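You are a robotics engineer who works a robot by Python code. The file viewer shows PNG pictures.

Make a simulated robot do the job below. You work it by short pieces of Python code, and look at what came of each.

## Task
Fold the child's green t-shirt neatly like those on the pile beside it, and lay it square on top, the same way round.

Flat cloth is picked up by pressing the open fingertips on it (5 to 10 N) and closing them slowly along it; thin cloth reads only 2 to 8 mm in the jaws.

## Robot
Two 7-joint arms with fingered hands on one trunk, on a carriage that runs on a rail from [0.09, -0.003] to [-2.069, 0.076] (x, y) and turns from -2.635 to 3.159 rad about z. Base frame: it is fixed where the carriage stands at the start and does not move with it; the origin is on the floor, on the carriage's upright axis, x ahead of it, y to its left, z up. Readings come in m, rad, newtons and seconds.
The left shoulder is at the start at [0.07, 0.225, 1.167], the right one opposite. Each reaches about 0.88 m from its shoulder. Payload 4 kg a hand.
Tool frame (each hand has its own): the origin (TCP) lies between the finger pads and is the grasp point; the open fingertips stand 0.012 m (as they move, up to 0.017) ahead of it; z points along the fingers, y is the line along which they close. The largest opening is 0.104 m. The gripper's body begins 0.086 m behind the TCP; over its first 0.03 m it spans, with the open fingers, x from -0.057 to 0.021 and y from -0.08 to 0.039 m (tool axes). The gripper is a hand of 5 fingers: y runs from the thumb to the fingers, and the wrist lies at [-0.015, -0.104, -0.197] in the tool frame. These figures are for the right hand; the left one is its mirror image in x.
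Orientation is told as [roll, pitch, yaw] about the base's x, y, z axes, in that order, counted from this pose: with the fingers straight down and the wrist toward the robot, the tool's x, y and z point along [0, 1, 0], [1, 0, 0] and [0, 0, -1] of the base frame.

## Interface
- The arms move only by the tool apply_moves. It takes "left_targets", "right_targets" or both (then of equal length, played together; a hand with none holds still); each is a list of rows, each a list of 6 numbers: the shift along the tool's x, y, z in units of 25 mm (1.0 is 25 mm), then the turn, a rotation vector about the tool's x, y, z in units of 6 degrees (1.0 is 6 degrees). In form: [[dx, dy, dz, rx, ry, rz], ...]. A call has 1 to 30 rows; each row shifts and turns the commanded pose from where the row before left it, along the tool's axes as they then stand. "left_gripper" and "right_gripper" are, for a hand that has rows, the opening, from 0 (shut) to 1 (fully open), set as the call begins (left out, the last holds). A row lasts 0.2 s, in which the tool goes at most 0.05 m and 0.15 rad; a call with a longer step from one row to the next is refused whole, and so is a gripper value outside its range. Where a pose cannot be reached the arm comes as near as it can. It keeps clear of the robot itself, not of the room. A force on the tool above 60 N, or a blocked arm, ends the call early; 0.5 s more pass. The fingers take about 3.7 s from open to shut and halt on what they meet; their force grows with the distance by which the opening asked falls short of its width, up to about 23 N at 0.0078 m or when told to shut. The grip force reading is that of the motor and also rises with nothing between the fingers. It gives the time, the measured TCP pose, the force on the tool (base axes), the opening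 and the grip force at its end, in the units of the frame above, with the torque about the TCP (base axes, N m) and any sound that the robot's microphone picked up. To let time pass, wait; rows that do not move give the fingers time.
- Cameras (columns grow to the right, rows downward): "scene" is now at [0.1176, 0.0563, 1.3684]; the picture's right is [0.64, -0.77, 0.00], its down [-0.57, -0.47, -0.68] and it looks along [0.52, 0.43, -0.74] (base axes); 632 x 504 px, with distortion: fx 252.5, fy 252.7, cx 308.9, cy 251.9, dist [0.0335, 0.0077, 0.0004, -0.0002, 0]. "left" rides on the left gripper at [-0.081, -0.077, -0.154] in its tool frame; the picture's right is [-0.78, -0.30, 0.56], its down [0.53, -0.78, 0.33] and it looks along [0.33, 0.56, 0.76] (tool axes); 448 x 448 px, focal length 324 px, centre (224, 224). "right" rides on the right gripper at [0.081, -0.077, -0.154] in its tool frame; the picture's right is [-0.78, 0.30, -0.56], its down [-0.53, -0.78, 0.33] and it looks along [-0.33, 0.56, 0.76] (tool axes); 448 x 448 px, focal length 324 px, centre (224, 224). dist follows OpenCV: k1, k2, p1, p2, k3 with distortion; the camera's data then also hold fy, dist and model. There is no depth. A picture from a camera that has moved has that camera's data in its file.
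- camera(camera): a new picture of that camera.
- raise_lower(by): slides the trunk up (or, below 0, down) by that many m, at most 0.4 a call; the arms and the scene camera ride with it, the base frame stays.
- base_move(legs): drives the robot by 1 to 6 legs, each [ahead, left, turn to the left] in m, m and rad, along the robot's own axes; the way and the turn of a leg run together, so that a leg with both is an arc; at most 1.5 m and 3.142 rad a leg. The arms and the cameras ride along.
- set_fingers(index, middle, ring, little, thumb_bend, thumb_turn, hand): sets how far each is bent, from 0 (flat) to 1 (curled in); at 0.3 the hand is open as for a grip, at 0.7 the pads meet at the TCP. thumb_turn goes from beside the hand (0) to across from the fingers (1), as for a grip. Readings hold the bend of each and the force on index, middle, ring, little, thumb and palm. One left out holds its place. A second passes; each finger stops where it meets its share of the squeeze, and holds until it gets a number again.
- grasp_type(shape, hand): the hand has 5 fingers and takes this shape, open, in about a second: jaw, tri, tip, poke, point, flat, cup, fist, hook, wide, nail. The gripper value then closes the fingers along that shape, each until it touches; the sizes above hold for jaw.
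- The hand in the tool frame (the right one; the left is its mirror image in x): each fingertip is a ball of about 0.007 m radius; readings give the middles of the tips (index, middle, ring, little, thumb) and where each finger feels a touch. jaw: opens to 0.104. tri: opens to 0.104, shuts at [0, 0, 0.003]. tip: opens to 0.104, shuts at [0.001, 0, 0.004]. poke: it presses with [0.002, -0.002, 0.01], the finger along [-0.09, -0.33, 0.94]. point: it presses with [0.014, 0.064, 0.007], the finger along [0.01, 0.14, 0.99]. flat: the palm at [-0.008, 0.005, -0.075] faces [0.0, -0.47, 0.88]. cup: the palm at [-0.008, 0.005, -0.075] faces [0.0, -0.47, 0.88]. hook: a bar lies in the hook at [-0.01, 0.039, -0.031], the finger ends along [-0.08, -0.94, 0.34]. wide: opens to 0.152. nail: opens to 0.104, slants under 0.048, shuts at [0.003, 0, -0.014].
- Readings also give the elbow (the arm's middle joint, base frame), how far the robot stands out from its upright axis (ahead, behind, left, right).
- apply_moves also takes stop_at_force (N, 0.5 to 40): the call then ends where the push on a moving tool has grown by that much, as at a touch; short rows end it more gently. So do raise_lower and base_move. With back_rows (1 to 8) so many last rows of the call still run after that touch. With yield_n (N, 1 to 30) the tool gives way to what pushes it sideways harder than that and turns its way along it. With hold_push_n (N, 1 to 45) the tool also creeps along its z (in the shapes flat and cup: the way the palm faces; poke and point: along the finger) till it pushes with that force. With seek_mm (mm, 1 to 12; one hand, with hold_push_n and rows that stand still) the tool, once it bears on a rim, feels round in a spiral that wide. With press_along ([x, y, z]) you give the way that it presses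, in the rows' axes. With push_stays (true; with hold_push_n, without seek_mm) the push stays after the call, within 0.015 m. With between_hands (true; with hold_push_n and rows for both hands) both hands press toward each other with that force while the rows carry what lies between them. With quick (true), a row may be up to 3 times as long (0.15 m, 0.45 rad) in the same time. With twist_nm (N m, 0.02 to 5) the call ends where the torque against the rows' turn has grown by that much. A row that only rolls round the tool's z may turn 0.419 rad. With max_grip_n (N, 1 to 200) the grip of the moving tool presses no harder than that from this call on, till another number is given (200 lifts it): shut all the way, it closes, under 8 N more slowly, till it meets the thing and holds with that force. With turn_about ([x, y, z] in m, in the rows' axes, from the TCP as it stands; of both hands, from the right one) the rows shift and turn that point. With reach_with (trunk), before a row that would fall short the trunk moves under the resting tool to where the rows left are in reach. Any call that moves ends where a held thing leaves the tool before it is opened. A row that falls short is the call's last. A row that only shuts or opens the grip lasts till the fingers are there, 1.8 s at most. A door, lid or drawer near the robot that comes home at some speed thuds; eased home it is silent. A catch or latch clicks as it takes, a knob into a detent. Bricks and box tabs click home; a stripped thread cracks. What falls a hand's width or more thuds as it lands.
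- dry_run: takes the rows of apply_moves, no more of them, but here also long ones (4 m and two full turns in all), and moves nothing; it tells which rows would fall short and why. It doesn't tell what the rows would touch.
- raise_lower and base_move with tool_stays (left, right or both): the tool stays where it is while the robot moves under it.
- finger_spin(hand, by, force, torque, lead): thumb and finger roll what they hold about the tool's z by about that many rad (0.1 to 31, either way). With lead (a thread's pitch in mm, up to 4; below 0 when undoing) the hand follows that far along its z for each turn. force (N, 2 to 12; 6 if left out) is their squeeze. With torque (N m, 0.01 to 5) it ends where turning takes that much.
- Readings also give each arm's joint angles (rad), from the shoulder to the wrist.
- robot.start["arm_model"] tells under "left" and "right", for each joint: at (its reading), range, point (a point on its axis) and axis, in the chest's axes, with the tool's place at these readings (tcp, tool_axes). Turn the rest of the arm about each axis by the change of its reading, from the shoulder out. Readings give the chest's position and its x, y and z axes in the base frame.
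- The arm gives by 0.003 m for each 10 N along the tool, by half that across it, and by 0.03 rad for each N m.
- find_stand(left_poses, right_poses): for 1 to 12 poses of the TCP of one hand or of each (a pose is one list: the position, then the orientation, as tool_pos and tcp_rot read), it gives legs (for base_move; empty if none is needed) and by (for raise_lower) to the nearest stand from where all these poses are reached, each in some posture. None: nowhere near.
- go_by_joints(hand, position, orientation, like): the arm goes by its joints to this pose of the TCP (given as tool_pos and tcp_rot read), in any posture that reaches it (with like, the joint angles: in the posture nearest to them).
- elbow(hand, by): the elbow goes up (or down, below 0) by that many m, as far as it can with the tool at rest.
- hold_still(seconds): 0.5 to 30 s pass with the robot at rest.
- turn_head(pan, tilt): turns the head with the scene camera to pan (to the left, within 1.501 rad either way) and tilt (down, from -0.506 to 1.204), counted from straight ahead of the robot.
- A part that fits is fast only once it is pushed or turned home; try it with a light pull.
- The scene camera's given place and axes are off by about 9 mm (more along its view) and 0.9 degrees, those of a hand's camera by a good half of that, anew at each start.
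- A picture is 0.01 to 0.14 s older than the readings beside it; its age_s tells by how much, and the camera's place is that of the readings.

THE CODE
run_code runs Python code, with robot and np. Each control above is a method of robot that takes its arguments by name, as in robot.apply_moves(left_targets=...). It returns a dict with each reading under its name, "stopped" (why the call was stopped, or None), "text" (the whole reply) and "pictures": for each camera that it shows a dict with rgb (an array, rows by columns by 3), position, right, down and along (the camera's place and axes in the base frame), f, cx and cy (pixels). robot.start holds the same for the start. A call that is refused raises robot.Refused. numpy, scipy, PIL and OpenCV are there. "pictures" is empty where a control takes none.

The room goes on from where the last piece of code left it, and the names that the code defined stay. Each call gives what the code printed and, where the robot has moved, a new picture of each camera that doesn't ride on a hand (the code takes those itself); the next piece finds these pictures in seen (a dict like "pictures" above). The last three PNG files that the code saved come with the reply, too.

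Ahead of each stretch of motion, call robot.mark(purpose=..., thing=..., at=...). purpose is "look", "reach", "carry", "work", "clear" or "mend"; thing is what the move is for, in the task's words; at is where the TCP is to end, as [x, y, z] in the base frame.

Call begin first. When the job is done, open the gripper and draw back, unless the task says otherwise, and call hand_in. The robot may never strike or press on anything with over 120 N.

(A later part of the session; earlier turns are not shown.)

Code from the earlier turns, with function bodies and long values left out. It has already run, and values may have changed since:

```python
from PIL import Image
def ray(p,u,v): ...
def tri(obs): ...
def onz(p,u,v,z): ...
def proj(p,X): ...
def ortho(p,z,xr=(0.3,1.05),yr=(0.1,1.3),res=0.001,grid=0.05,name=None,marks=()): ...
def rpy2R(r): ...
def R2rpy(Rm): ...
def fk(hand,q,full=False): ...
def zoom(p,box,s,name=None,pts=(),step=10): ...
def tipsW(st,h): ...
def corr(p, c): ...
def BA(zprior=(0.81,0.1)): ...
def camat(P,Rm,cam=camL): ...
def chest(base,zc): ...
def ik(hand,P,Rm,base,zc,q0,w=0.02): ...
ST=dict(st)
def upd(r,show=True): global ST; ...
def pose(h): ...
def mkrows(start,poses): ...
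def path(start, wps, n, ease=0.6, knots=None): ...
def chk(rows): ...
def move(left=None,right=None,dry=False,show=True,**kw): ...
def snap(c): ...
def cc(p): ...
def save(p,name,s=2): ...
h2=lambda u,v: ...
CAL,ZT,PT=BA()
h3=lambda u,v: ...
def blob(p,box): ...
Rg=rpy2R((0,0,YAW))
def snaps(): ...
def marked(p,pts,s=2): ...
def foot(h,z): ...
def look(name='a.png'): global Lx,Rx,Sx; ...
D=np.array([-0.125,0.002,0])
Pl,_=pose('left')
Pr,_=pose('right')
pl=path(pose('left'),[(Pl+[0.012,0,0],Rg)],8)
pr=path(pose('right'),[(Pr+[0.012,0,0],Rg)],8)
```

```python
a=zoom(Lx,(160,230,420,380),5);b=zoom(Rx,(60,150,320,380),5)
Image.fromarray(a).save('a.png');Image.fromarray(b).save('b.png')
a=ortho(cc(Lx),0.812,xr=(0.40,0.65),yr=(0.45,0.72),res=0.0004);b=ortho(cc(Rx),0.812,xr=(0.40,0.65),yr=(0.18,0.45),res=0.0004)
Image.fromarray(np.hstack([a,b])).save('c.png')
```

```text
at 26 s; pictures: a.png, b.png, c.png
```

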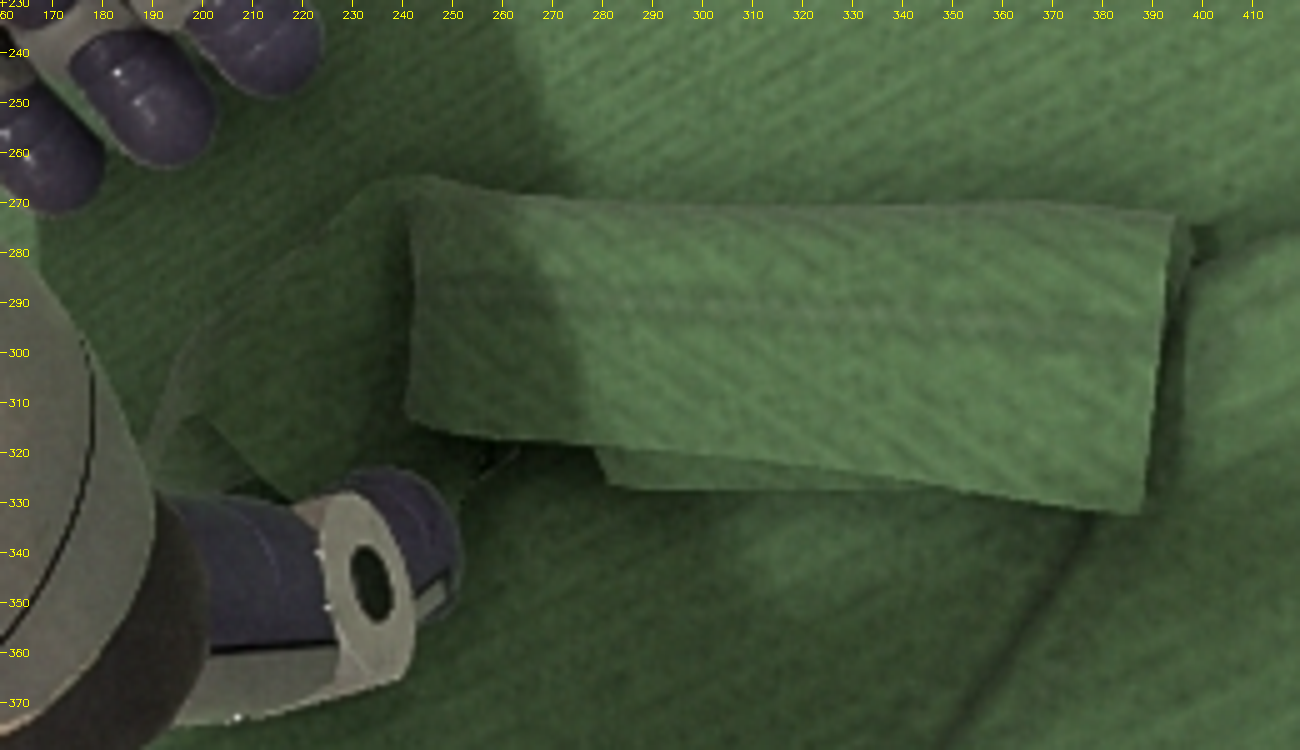

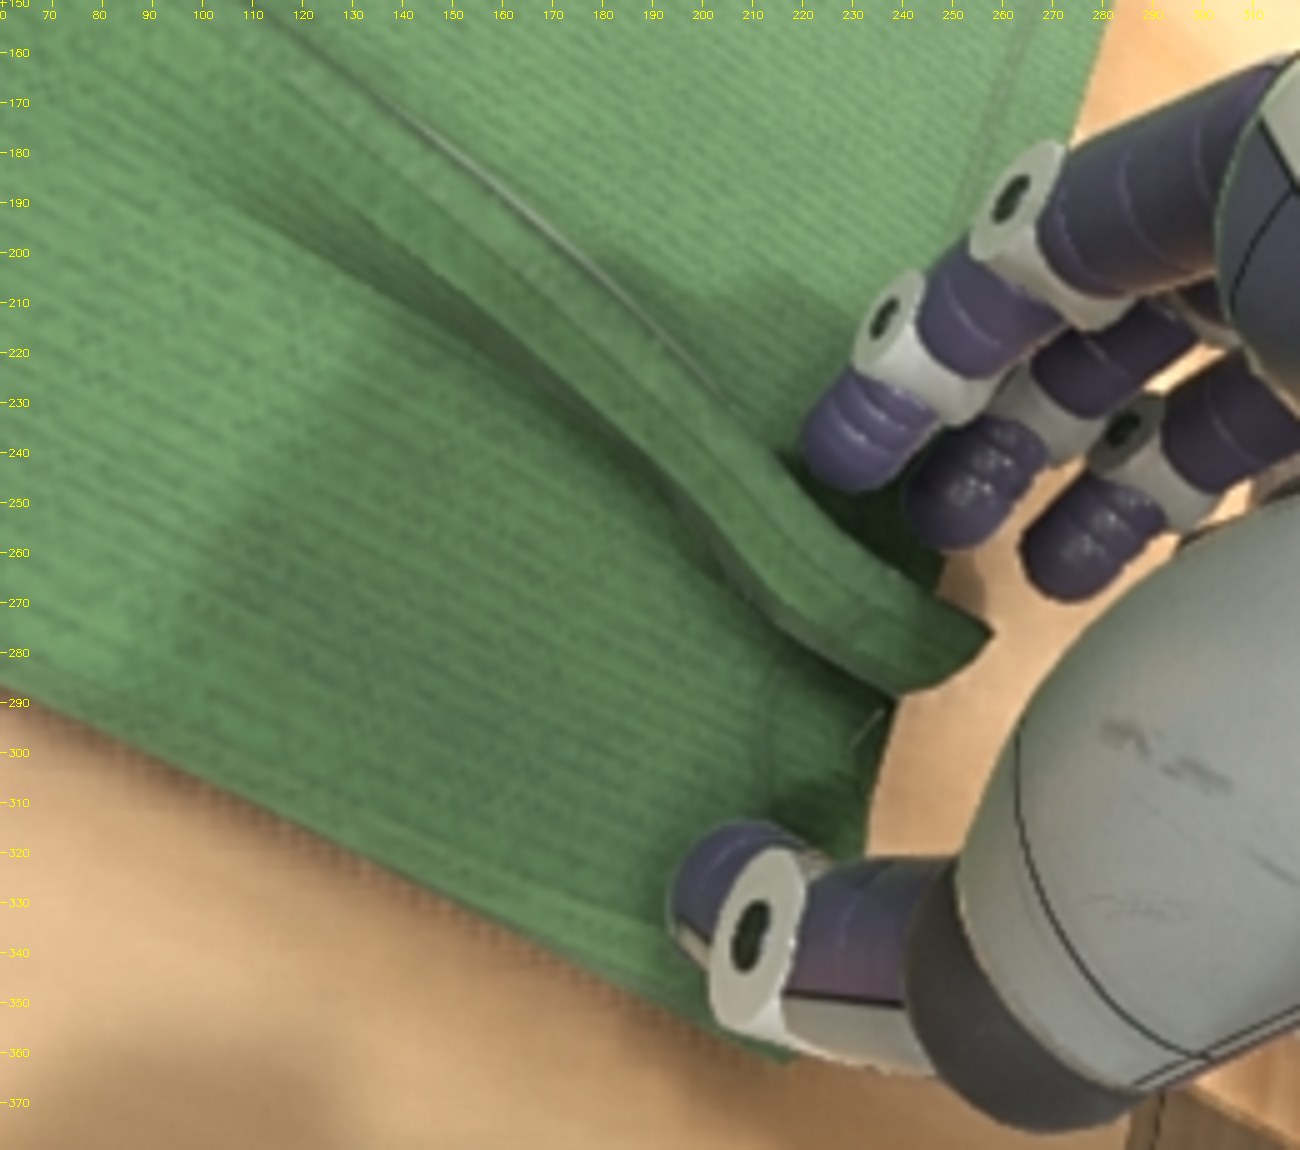

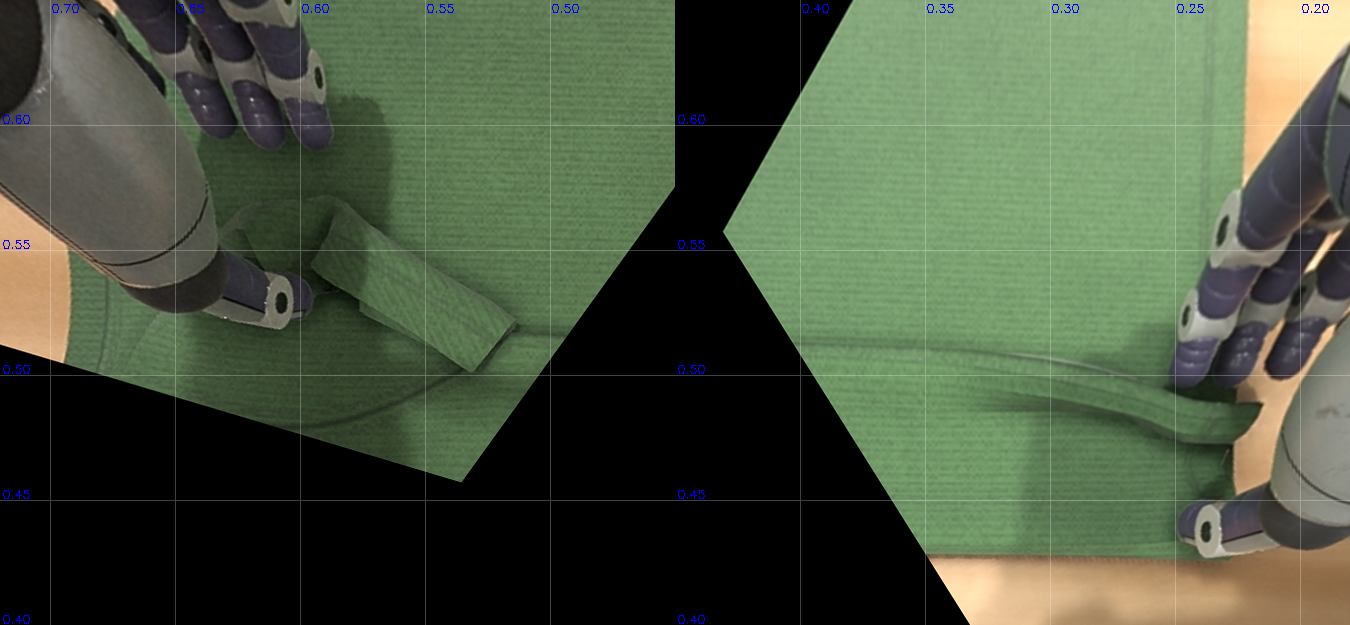

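```python
ql,qr=np.array(ST['left_joint angles']),np.array(ST['right_joint angles'])
TL=np.array([0.770,0.584,0.8135]);TR=np.array([0.672,0.243,0.8135])
for hd in [0.04,0.08,0.12]:
  for zc in [1.167,1.08,1.03]:
    a=ik('left',TL,Rg,(0.0895,-0.003,hd),zc,ql);b=ik('right',TR,Rg,(0.0895,-0.003,hd),zc,qr)
    print(hd,zc,a[0].round(2),round(a[1],4),round(a[2],3),'|',b[0].round(2),round(b[1],4),round(b[2],3))
print(ST['chest axes'])
```

```text
0.04 1.167 [ 1.11  0.65 -0.44  0.32  1.08 -0.93 -0.72] 0.0002 0.001 | [ 1.21 -0.38 -1.57  0.82 -2.55  1.29 -1.71] 0.0023 0.012
0.04 1.08 [ 1.13  0.74 -0.46  0.59  1.03 -1.12 -0.52] 0.0001 0.0 | [ 1.38 -0.36 -1.53  0.91 -2.41  1.42 -1.73] 0.0 0.0
0.04 1.03 [ 1.2   0.76 -0.47  0.63  1.01 -1.21 -0.48] 0.0001 0.0 | [ 1.46 -0.36 -1.47  0.94 -2.37  1.49 -1.77] 0.0 0.0
0.08 1.167 [ 1.22  0.56 -0.45  0.15  1.07 -0.89 -0.81] 0.0016 0.007 | [ 1.25 -0.34 -1.64  0.85 -2.48  1.3  -1.66] 0.0 0.0
0.08 1.08 [ 1.19  0.67 -0.48  0.51  1.01 -1.1  -0.55] 0.0001 0.0 | [ 1.39 -0.3  -1.53  0.98 -2.41  1.45 -1.7 ] 0.0 0.0
0.08 1.03 [ 1.26  0.69 -0.5   0.56  0.99 -1.19 -0.5 ] 0.0001 0.0 | [ 1.46 -0.3  -1.47  1.   -2.37  1.52 -1.74] 0.0 0.0
0.12 1.167 [ 1.24  0.5  -0.46  0.13  1.06 -0.86 -0.81] 0.0049 0.023 | [ 1.26 -0.27 -1.63  0.92 -2.48  1.32 -1.63] 0.0 0.0
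0.12 1.08 [ 1.26  0.59 -0.51  0.39  1.   -1.07 -0.6 ] 0.0001 0.001 | [ 1.39 -0.24 -1.53  1.03 -2.41  1.47 -1.67] 0.0 0.0
0.12 1.03 [ 1.32  0.61 -0.52  0.46  0.98 -1.16 -0.54] 0.0001 0.001 | [ 1.46 -0.24 -1.47  1.06 -2.37  1.54 -1.71] 0.0 0.0
[[0.9709, 0.2395, 0.0], [-0.2395, 0.9709, 0.0001], [0.0001, -0.0001, 1.0]]
at 26 s; pictures: none, as the robot has not moved
```

```python
pl=path(pose('left'),[((0.561,0.592,0.8235),Rg),((0.60,0.578,0.8225),Rg),((0.645,0.565,0.8225),Rg),((0.69,0.575,0.86),Rg)],16,knots=[0,.12,.42,.75,1])
pr=path(pose('right'),[((0.478,0.246,0.8225),Rg),((0.52,0.245,0.8215),Rg),((0.56,0.244,0.8215),Rg),((0.615,0.243,0.86),Rg)],16,knots=[0,.12,.42,.75,1])
move(left=pl,right=pr,dry=True)
robot.mark(purpose='work',thing='green t-shirt: brush the near flap flat',at=list(pl[-1][0]))
move(left=pl,right=pr)
look()
ortho(cc(Sx),ZT,xr=(0.25,0.95),yr=(0.1,0.9),name='o.png')
```

```text
[(np.float64(0.0142), np.float64(0.0)), (np.float64(0.0161), np.float64(0.002))]
every row is in reach
left fingertips at the last pose, as now bent (base frame): [[0.721, 0.568, 0.856], [0.721, 0.585, 0.856], [0.722, 0.601, 0.86], [0.725, 0.617, 0.872], [0.659, 0.576, 0.857]]
right fingertips at the last pose, as now bent (base frame): [[0.644, 0.248, 0.856], [0.644, 0.231, 0.856], [0.644, 0.214, 0.86], [0.645, 0.2, 0.872], [0.585, 0.244, 0.857]]
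t 29.3 stopped: None base [0.0885, -0.0038, 0.239] chest [0.0896, -0.0033, 1.1675]
  left [0.6907, 0.5754, 0.86] [0.0, 0.002, -0.033] F [-0.1, 0.1, 0.2] w 0.0467 g 0.1 ff [0.0, 0.0, 0.0, 0.0, 0.1, 0.0] q [0.969, 0.637, -0.494, 0.885, 1.005, -1.117, -0.398]
  right [0.6154, 0.2429, 0.8605] [0.005, 0.0, -0.035] F [0.1, 0.0, -0.3] w 0.0439 g 0.0 ff [0.0, 0.0, 0.0, 0.0, 0.0, 0.1] q [1.323, -0.056, -1.6, 1.354, -2.45, 1.588, -1.426]
  >> left joints allow a turn about the tool's z of: [0.524, -1.92]
  >> right joints allow a turn about the tool's z of: [0.698, -1.396]
at 29 s; pictures: scene, a.png, o.png
```

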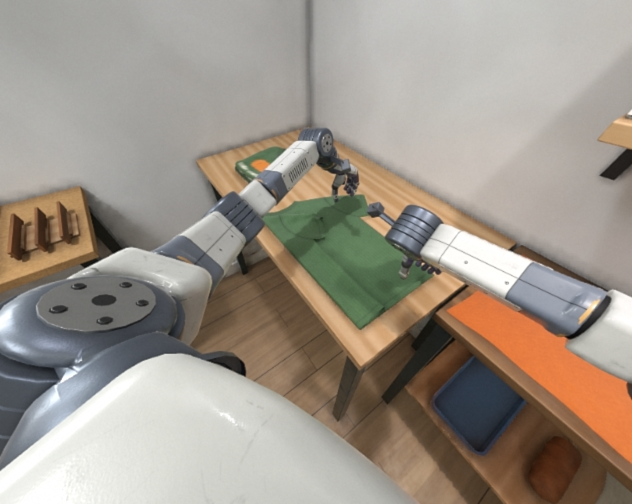

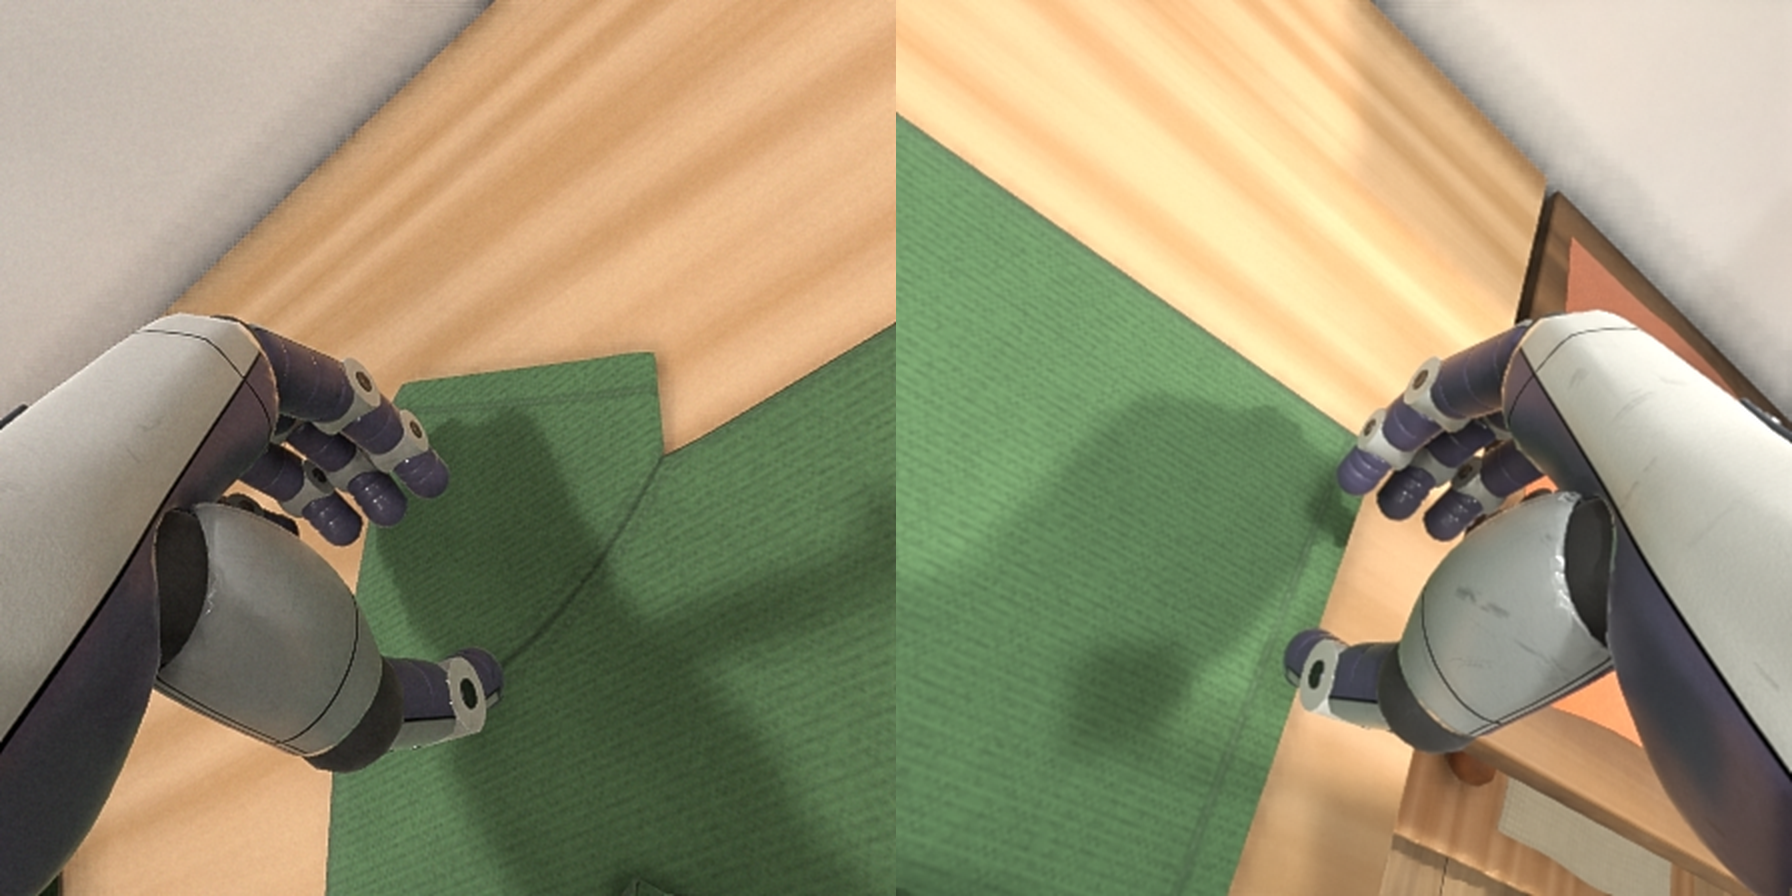

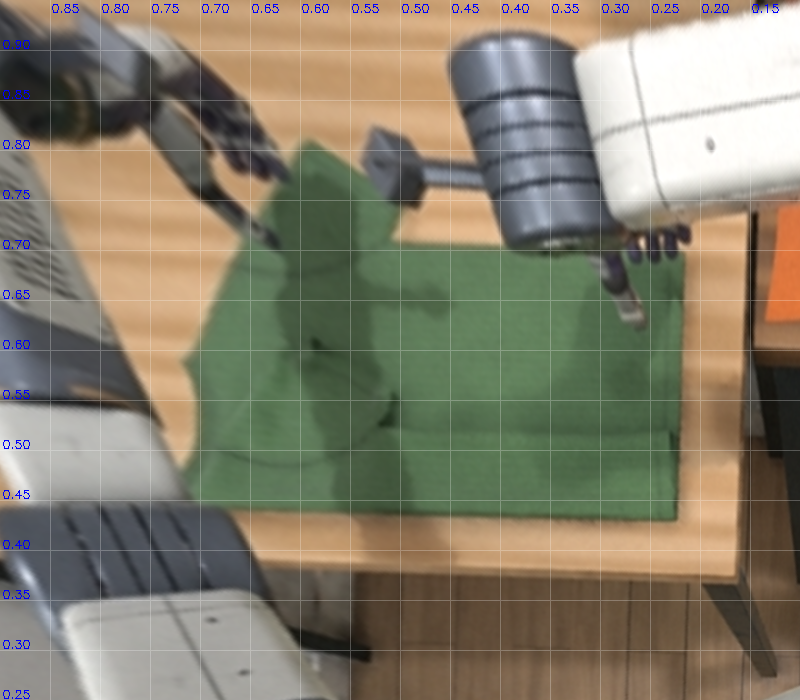

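```python
Image.fromarray(Sx['rgb'][180:340,250:440]).resize((1140,960),Image.BICUBIC).save('z.png')
robot.mark(purpose='reach',thing='green t-shirt: far sleeve and far hem corner',at=[0.772,0.586,0.828])
upd(robot.base_move(legs=[[0,0,-0.17]],tool_stays='both'))
upd(robot.raise_lower(by=-0.087,tool_stays='both'))
pl=path(pose('left'),[((0.772,0.586,0.830),Rg)],7)
pr=path(pose('right'),[((0.672,0.240,0.830),Rg)],7)
move(left=pl,right=pr,dry=True)
```

```text
t 31.4 stopped: None base [0.0894, -0.0018, 0.079] chest [0.0895, -0.0032, 1.1677]
  left [0.6885, 0.5776, 0.8604] [0.004, -0.003, -0.031] F [-0.2, -0.2, 0.1] w 0.0467 g 0.1 ff [0.0, 0.0, 0.1, 0.0, 0.0, 0.0] q [0.726, 0.901, -0.347, 1.087, 1.096, -1.108, -0.318]
  right [0.6141, 0.2448, 0.8601] [-0.004, -0.002, -0.038] F [0.4, -0.3, -0.4] w 0.0439 g 0.0 ff [0.0, 0.1, 0.0, 0.0, 0.1, 0.1] q [1.312, -0.29, -1.614, 1.148, -2.457, 1.513, -1.534]
t 33.3 stopped: None base [0.0894, -0.0018, 0.079] chest [0.0895, -0.0034, 1.0821]
  left [0.6883, 0.5777, 0.8617] [0.004, -0.003, -0.031] F [-0.4, 0.2, 0.0] w 0.0467 g 0.1 ff [0.0, 0.0, 0.0, 0.1, 0.0, 0.1] q [0.866, 0.944, -0.349, 1.15, 1.089, -1.281, -0.26]
  right [0.6143, 0.2445, 0.8609] [-0.004, -0.002, -0.038] F [0.2, -0.1, -0.1] w 0.0439 g 0.0 ff [0.0, 0.0, 0.0, 0.0, 0.0, 0.1] q [1.438, -0.283, -1.491, 1.21, -2.381, 1.639, -1.592]
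[(np.float64(0.0171), np.float64(0.001)), (np.float64(0.0125), np.float64(0.001))]
every row is in reach
left fingertips at the last pose, as now bent (base frame): [[0.803, 0.579, 0.825], [0.802, 0.596, 0.825], [0.804, 0.612, 0.829], [0.806, 0.628, 0.841], [0.741, 0.587, 0.825]]
right fingertips at the last pose, as now bent (base frame): [[0.701, 0.245, 0.825], [0.7, 0.228, 0.825], [0.701, 0.211, 0.829], [0.702, 0.197, 0.841], [0.642, 0.241, 0.826]]
at 33 s; pictures: scene, z.png
```

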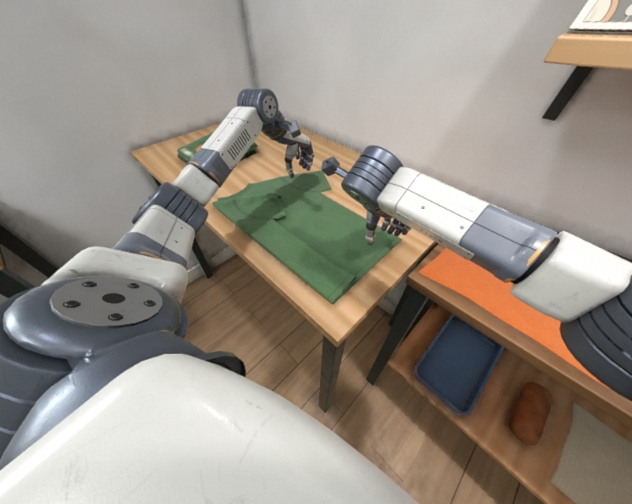

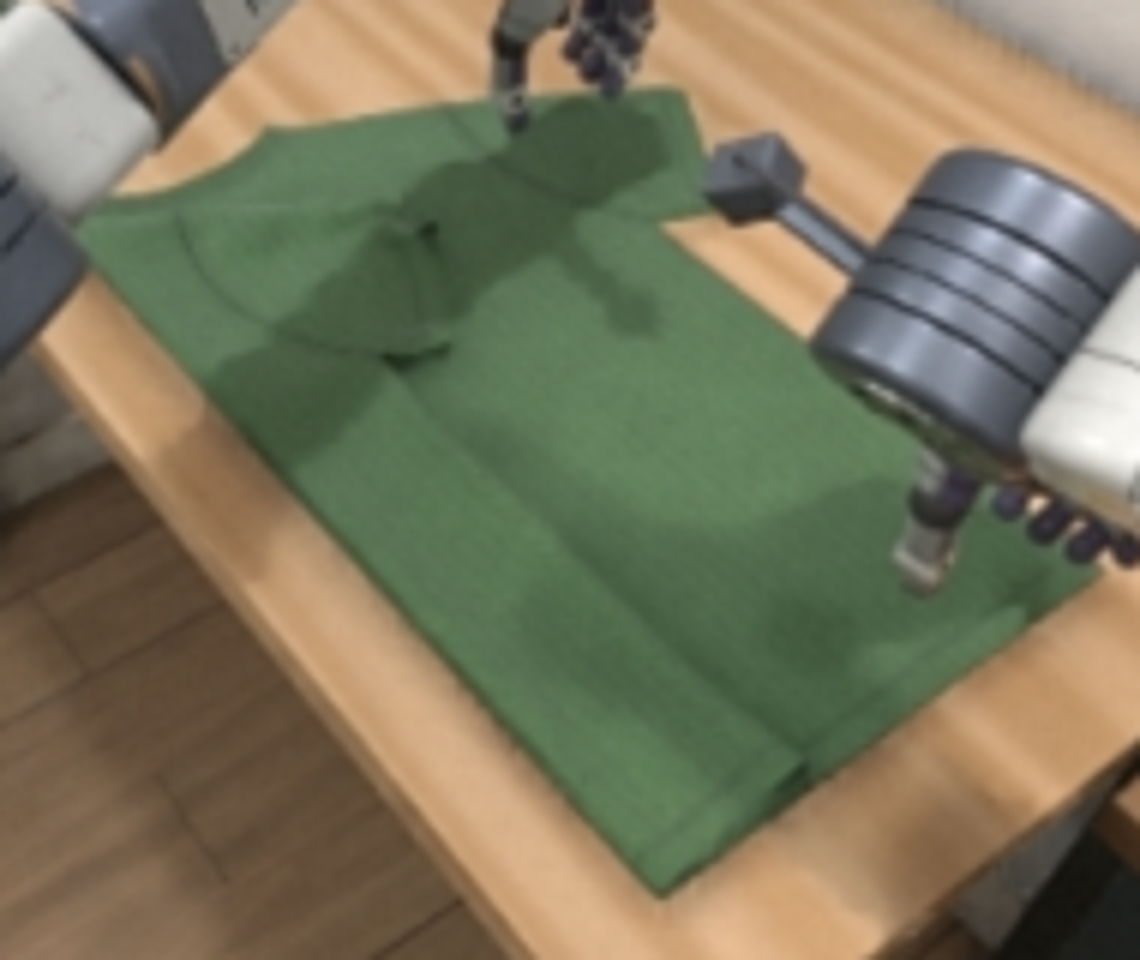

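```python
pl=path(pose('left'),[((0.765,0.585,0.842),Rg),((0.772,0.586,0.820),Rg)],9)
pr=path(pose('right'),[((0.664,0.241,0.842),Rg),((0.669,0.240,0.820),Rg)],9)
move(left=pl,right=pr,left_gripper=0.38,right_gripper=0.38)
rows=[[0,0,0.15,0,0,0],[0,0,0.08,0,0,0]]+[[0]*6]*4
r=upd(robot.apply_moves(left_targets=rows,right_targets=rows,hold_push_n=7))
look()
```

```text
t 35.6 stopped: None base [0.0894, -0.0018, 0.079] chest [0.0895, -0.0033, 1.0808]
  left [0.7723, 0.5855, 0.8186] [-0.002, -0.002, -0.033] F [-0.2, 0.2, 0.1] w 0.0389 g 0.0 ff [0.0, 0.0, 0.0, 0.0, 0.1, 0.1] q [1.21, 0.66, -0.445, 0.478, 0.981, -1.108, -0.571]
  right [0.6686, 0.2404, 0.8189] [-0.004, 0.0, -0.038] F [-0.1, 0.0, -0.1] w 0.0393 g 0.1 ff [0.0, 0.1, 0.1, 0.0, 0.0, 0.0] q [1.436, -0.302, -1.597, 0.993, -2.332, 1.433, -1.663]
  >> left joints allow a turn about the tool's z of: [0.0, -1.396]
  >> right joints allow a turn about the tool's z of: [0.175, -1.047]
t 37.3 stopped: None base [0.0894, -0.0018, 0.079] chest [0.0878, -0.0041, 1.0807]
  left [0.7721, 0.5853, 0.8134] [0.0, -0.009, -0.033] F [0.1, 1.1, 6.5] w 0.04 g 0.1 ff [0.1, 0.1, 0.1, 0.0, 0.1, 0.1] q [1.201, 0.654, -0.44, 0.464, 0.984, -1.089, -0.585]
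  right [0.6681, 0.24, 0.8127] [0.0, 0.0, -0.04] F [-0.4, 1.0, 7.7] w 0.04 g 0.1 ff [0.1, 0.0, 0.0, 0.0, 0.1, 0.0] q [1.424, -0.304, -1.606, 0.984, -2.335, 1.419, -1.66]
  >> left joints allow a turn about the tool's z of: [0.0, -1.396]
  >> right joints allow a turn about the tool's z of: [0.175, -1.047]
at 37 s; pictures: scene, a.png
```

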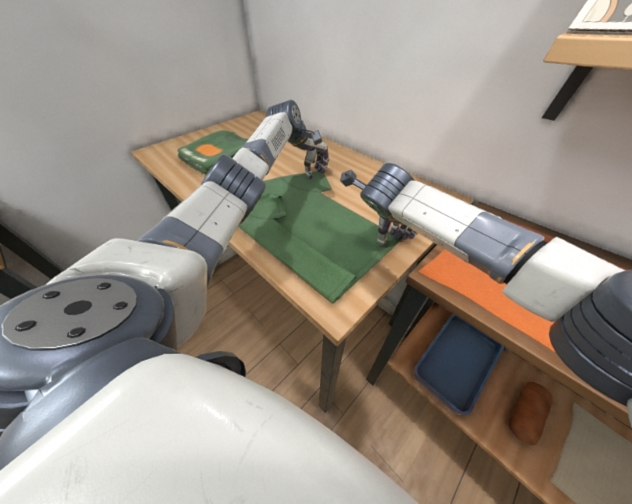

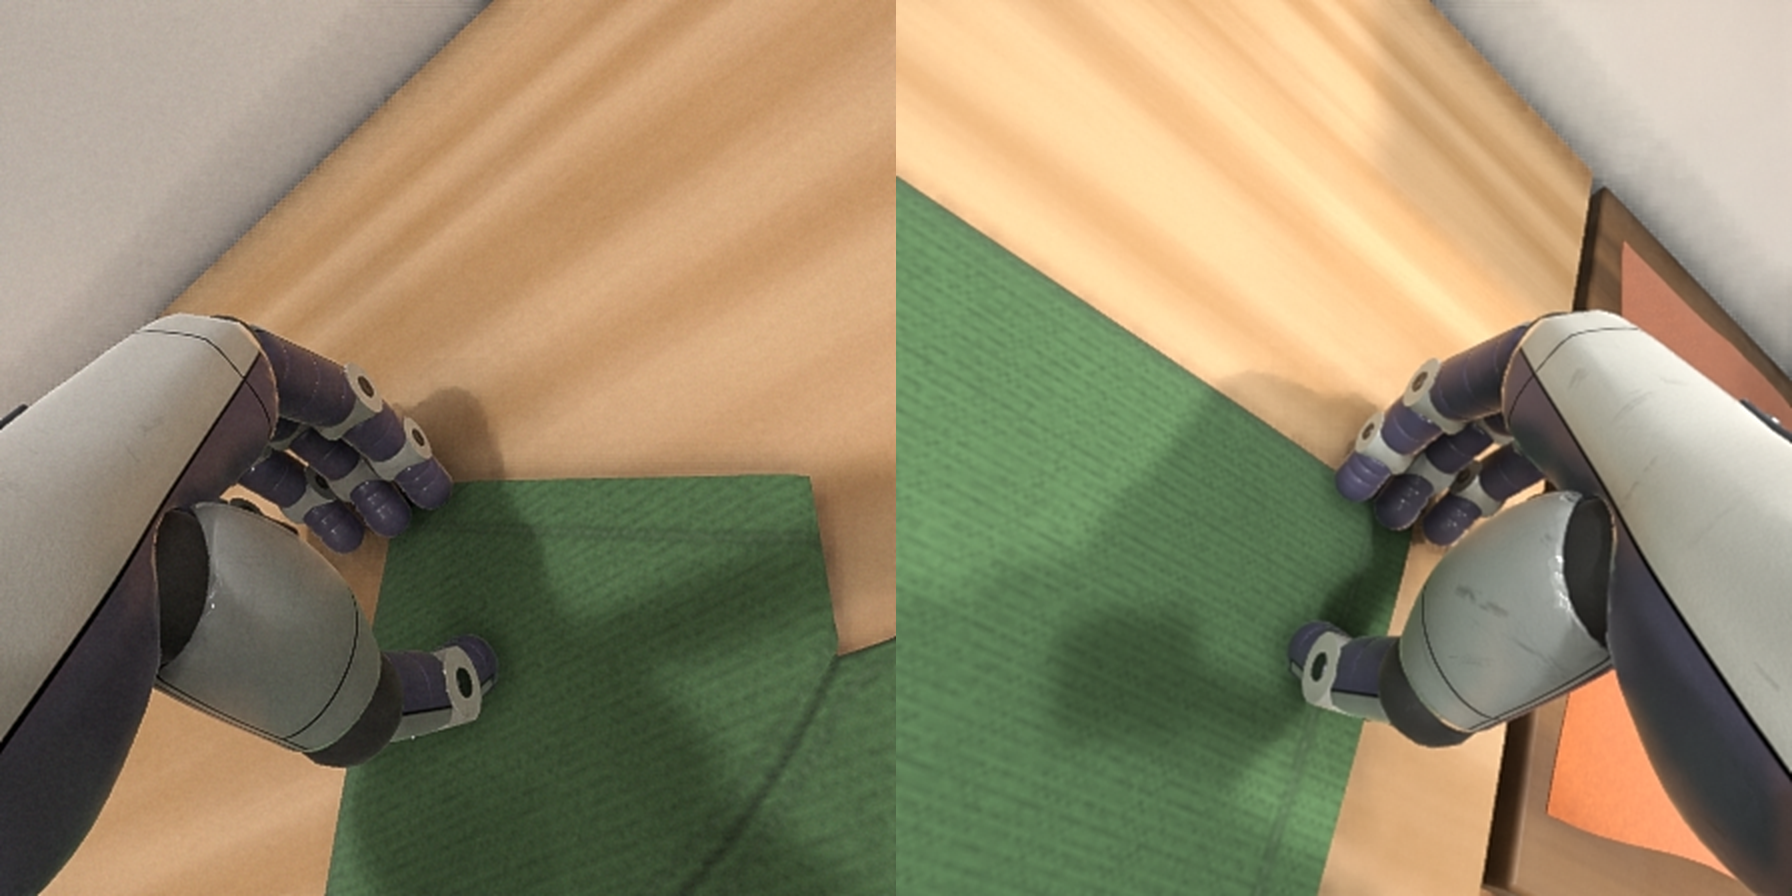

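```python
rows=[[0]*6]*8
r=upd(robot.apply_moves(left_targets=rows,right_targets=rows,left_gripper=0,right_gripper=0,hold_push_n=7))
look()
ortho(cc(Sx),ZT,xr=(0.25,0.95),yr=(0.1,0.9),name='o.png')
```

```text
t 41.1 stopped: None base [0.0894, -0.0018, 0.079] chest [0.0879, -0.0042, 1.0808]
  left [0.7723, 0.5847, 0.8139] [0.0, -0.009, -0.033] F [1.2, 0.8, 6.5] w 0.0 g 23.4 ff [0.1, 0.0, 0.0, 0.0, 0.0, 0.0] q [1.201, 0.654, -0.44, 0.469, 0.983, -1.091, -0.581]
  right [0.6679, 0.2403, 0.8121] [-0.002, -0.002, -0.038] F [-1.6, 0.1, 8.0] w 0.0 g 23.1 ff [0.0, 0.0, 0.0, 0.0, 0.0, 0.0] q [1.424, -0.304, -1.609, 0.984, -2.335, 1.417, -1.658]
  >> left joints allow a turn about the tool's z of: [0.0, -1.396]
  >> right joints allow a turn about the tool's z of: [0.175, -1.047]
at 41 s; pictures: scene, a.png, o.png
```

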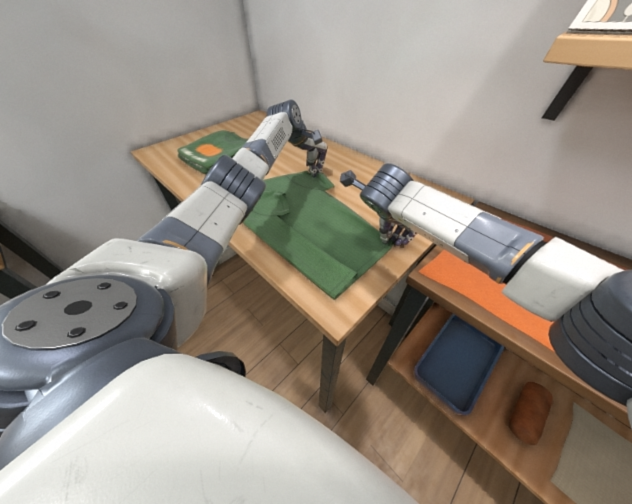

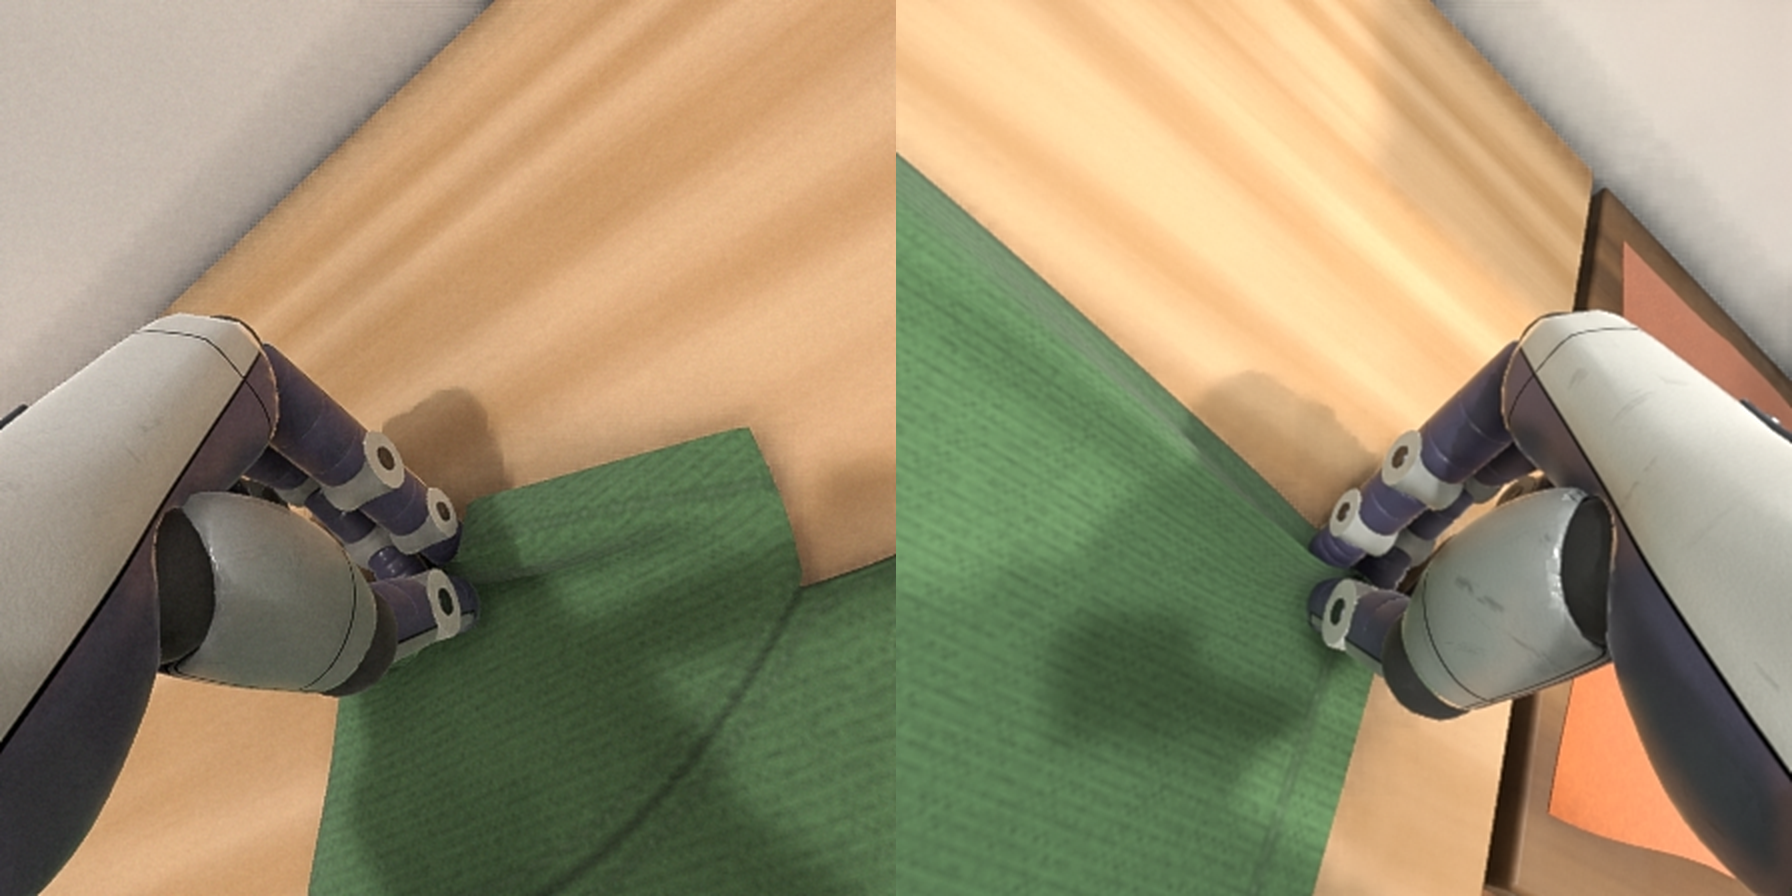

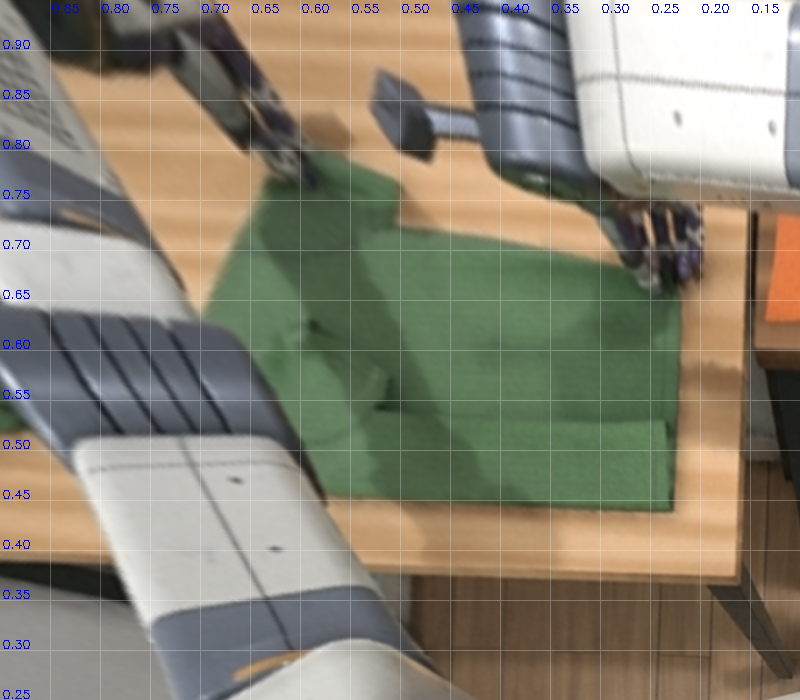

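```python
pl=path(pose('left'),[((0.762,0.585,0.845),Rg),((0.722,0.587,0.890),Rg),((0.650,0.591,0.908),Rg),((0.578,0.594,0.882),Rg),((0.536,0.596,0.836),Rg)],20,knots=[0,.12,.3,.52,.76,1])
pr=path(pose('right'),[((0.665,0.240,0.828),Rg),((0.656,0.241,0.842),Rg),((0.638,0.242,0.849),Rg),((0.619,0.242,0.842),Rg),((0.607,0.243,0.829),Rg)],20,knots=[0,.12,.3,.52,.76,1])
move(left=pl,right=pr,dry=True)
robot.mark(purpose='work',thing='green t-shirt: fold the far side in',at=list(pl[-1][0]))
move(left=pl,right=pr)
look()
ortho(cc(Sx),ZT,xr=(0.25,0.95),yr=(0.1,0.9),name='o.png')
a=ortho(cc(Lx),0.806,xr=(0.40,0.75),yr=(0.40,0.78),res=0.0005);b=ortho(cc(Rx),0.806,xr=(0.40,0.75),yr=(0.18,0.56),res=0.0005)
Image.fromarray(np.hstack([a,b])).save('c.png')
```

```text
[(np.float64(0.0234), np.float64(0.003)), (np.float64(0.0062), np.float64(0.001))]
every row is in reach
left fingertips at the last pose, as now bent (base frame): [[0.539, 0.59, 0.826], [0.538, 0.608, 0.827], [0.537, 0.624, 0.831], [0.539, 0.64, 0.843], [0.526, 0.598, 0.827]]
right fingertips at the last pose, as now bent (base frame): [[0.608, 0.249, 0.821], [0.607, 0.233, 0.821], [0.606, 0.215, 0.824], [0.609, 0.201, 0.836], [0.594, 0.243, 0.822]]
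t 45.7 stopped: None base [0.0894, -0.0018, 0.079] chest [0.0895, -0.0033, 1.0815]
  left [0.5357, 0.5975, 0.8312] [0.0, 0.01, -0.033] F [0.2, -0.1, 0.1] w 0.0 g 23.4 ff [0.1, 0.0, 0.1, 0.0, 0.0, 0.1] q [-0.099, 1.223, 0.318, 1.597, 1.347, -1.155, -0.204]
  right [0.6079, 0.2429, 0.8244] [0.002, 0.005, -0.03] F [0.1, 0.3, 0.1] w 0.0 g 23.1 ff [0.1, 0.0, 0.0, 0.0, 0.0, 0.0] q [1.447, -0.269, -1.616, 1.229, -2.318, 1.55, -1.508]
  >> left joints allow a turn about the tool's z of: [1.571, -3.316]
  >> right joints allow a turn about the tool's z of: [0.175, -1.222]
at 46 s; pictures: scene, a.png, o.png, c.png
```

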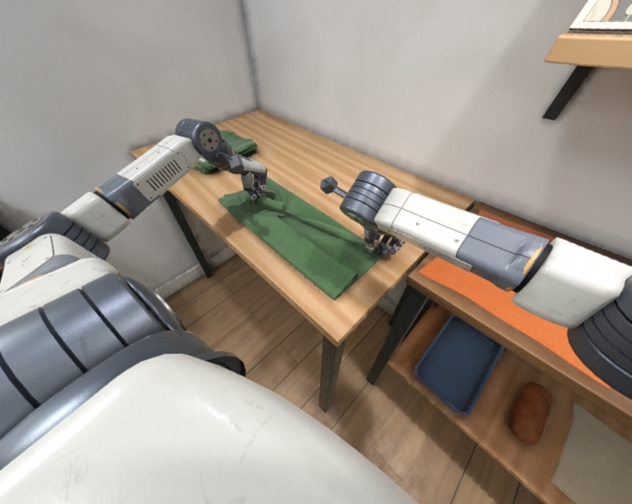

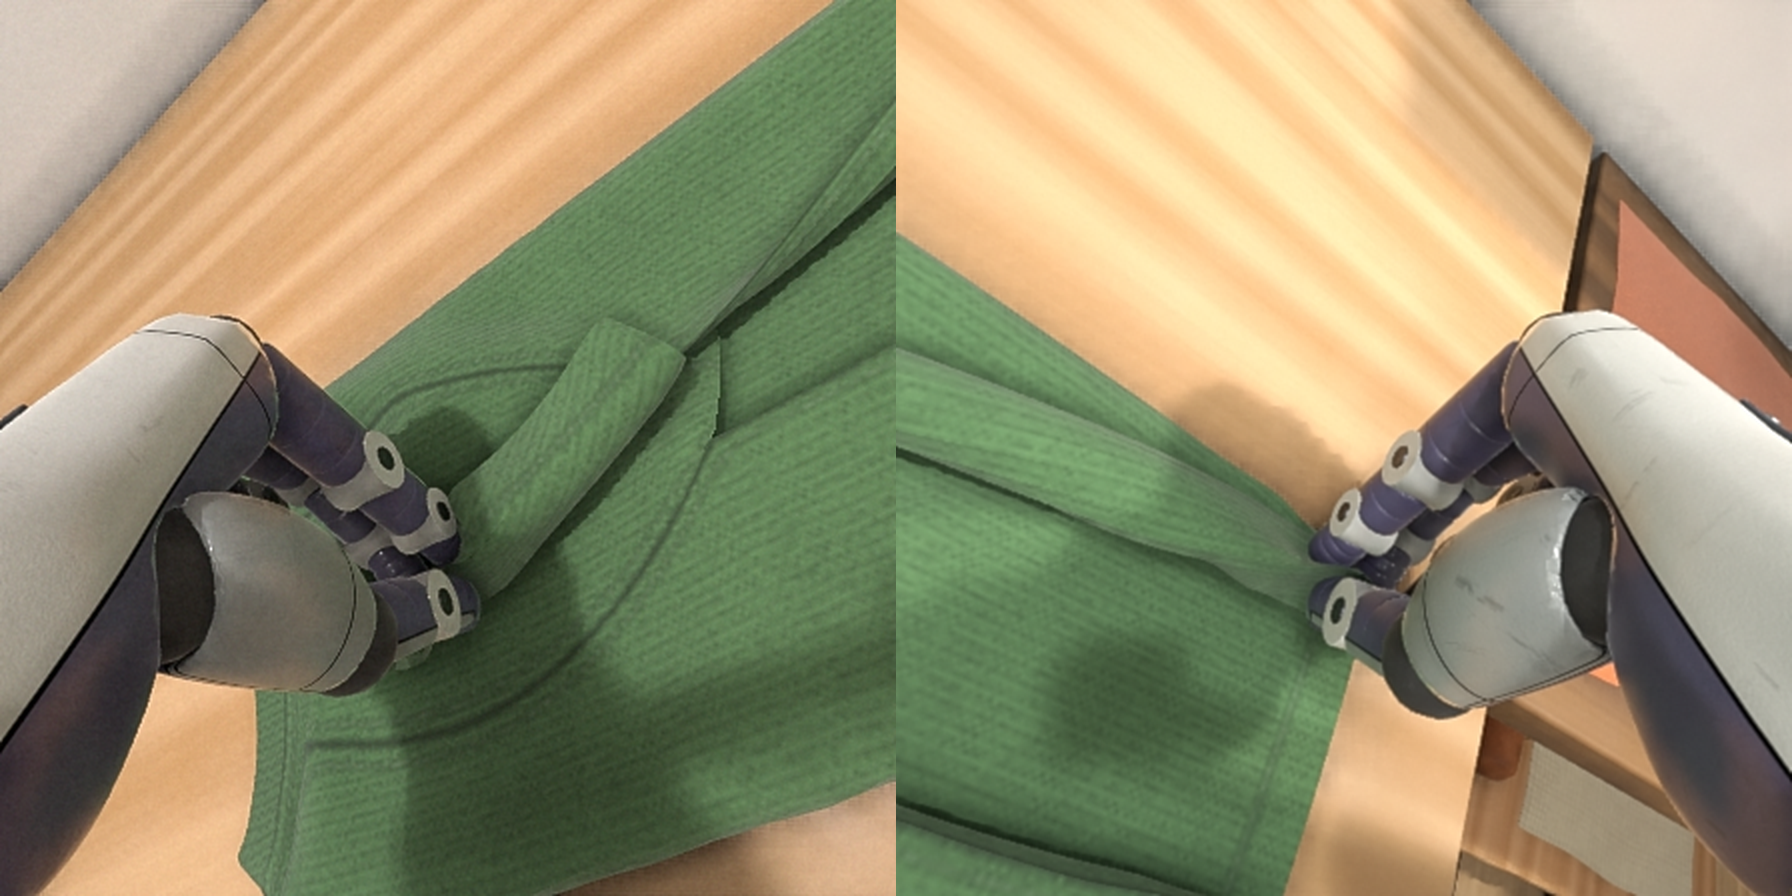

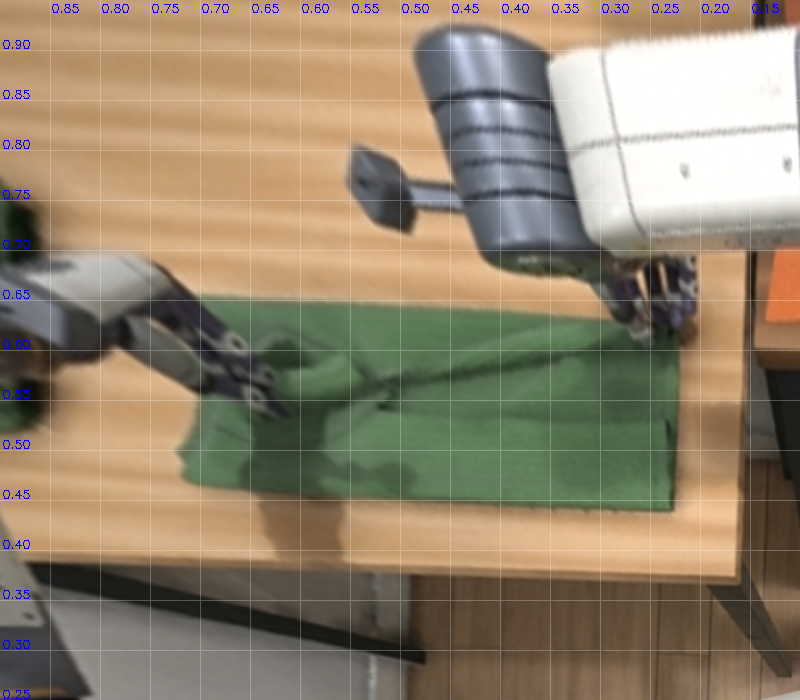

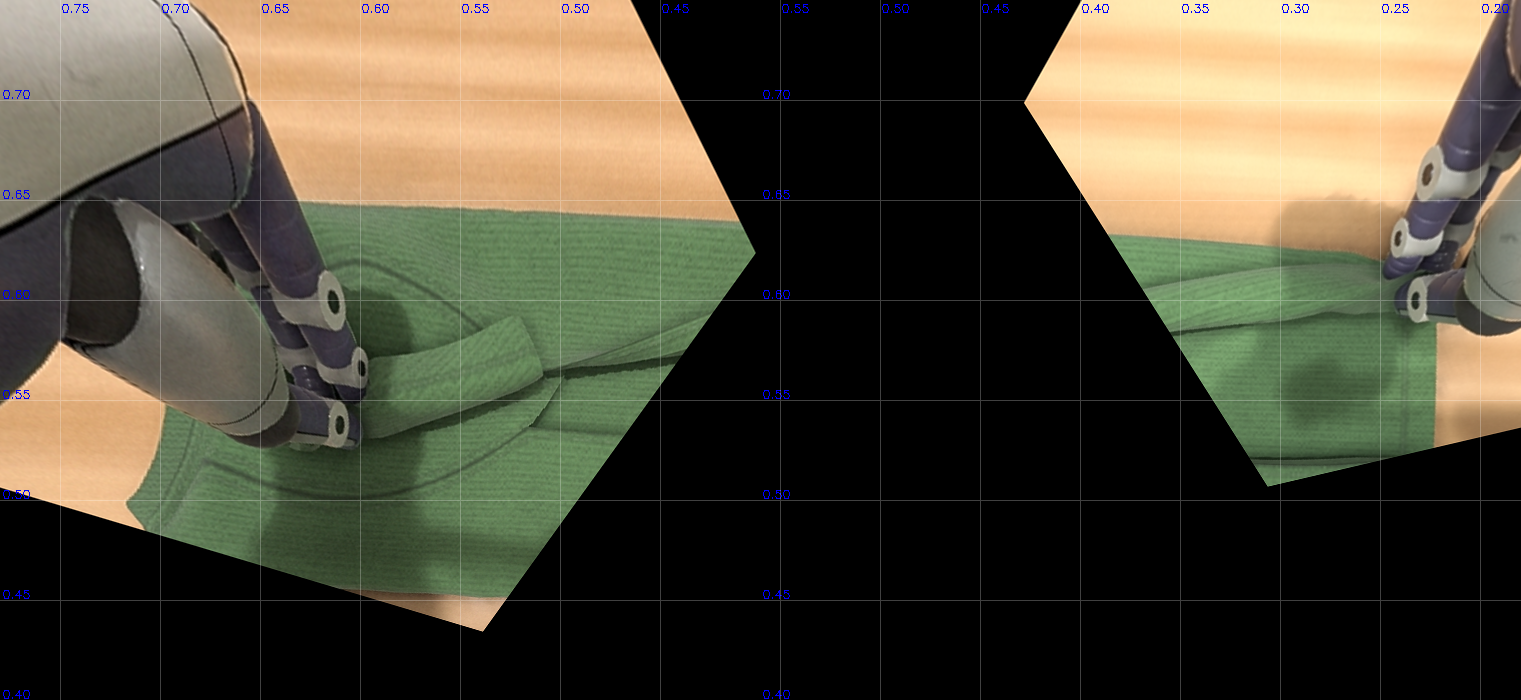

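```python
Pl,_=pose('left');Pr,_=pose('right')
pl=path(pose('left'),[(Pl+[-0.008,0,0.001],Rg)],7)
pr=path(pose('right'),[(Pr+[-0.012,0,0.003],Rg)],7)
robot.mark(purpose='clear',thing='green t-shirt: let the far flap go',at=list(pl[-1][0]))
move(left=pl,right=pr,left_gripper=0.42,right_gripper=0.42)
look()
a=ortho(cc(Lx),0.812,xr=(0.40,0.75),yr=(0.40,0.78),res=0.0005);b=ortho(cc(Rx),0.812,xr=(0.40,0.75),yr=(0.18,0.56),res=0.0005)
Image.fromarray(np.hstack([a,b])).save('c.png')
```

```text
t 47.9 stopped: None base [0.0894, -0.0018, 0.079] chest [0.0895, -0.0033, 1.0798]
  left [0.5276, 0.598, 0.8325] [0.002, -0.002, -0.042] F [0.0, 0.2, 0.2] w 0.0432 g 0.1 ff [0.1, 0.0, 0.0, 0.0, 0.0, 0.0] q [-0.157, 1.199, 0.4, 1.621, 1.344, -1.173, -0.227]
  right [0.596, 0.2424, 0.8277] [-0.003, 0.0, -0.038] F [0.1, 0.0, 0.1] w 0.0439 g 0.0 ff [0.0, 0.1, 0.0, 0.0, 0.0, 0.1] q [1.449, -0.272, -1.609, 1.269, -2.325, 1.593, -1.478]
  >> left joints allow a turn about the tool's z of: [2.618, -3.142]
  >> right joints allow a turn about the tool's z of: [0.175, -1.222]
at 48 s; pictures: scene, a.png, c.png
```

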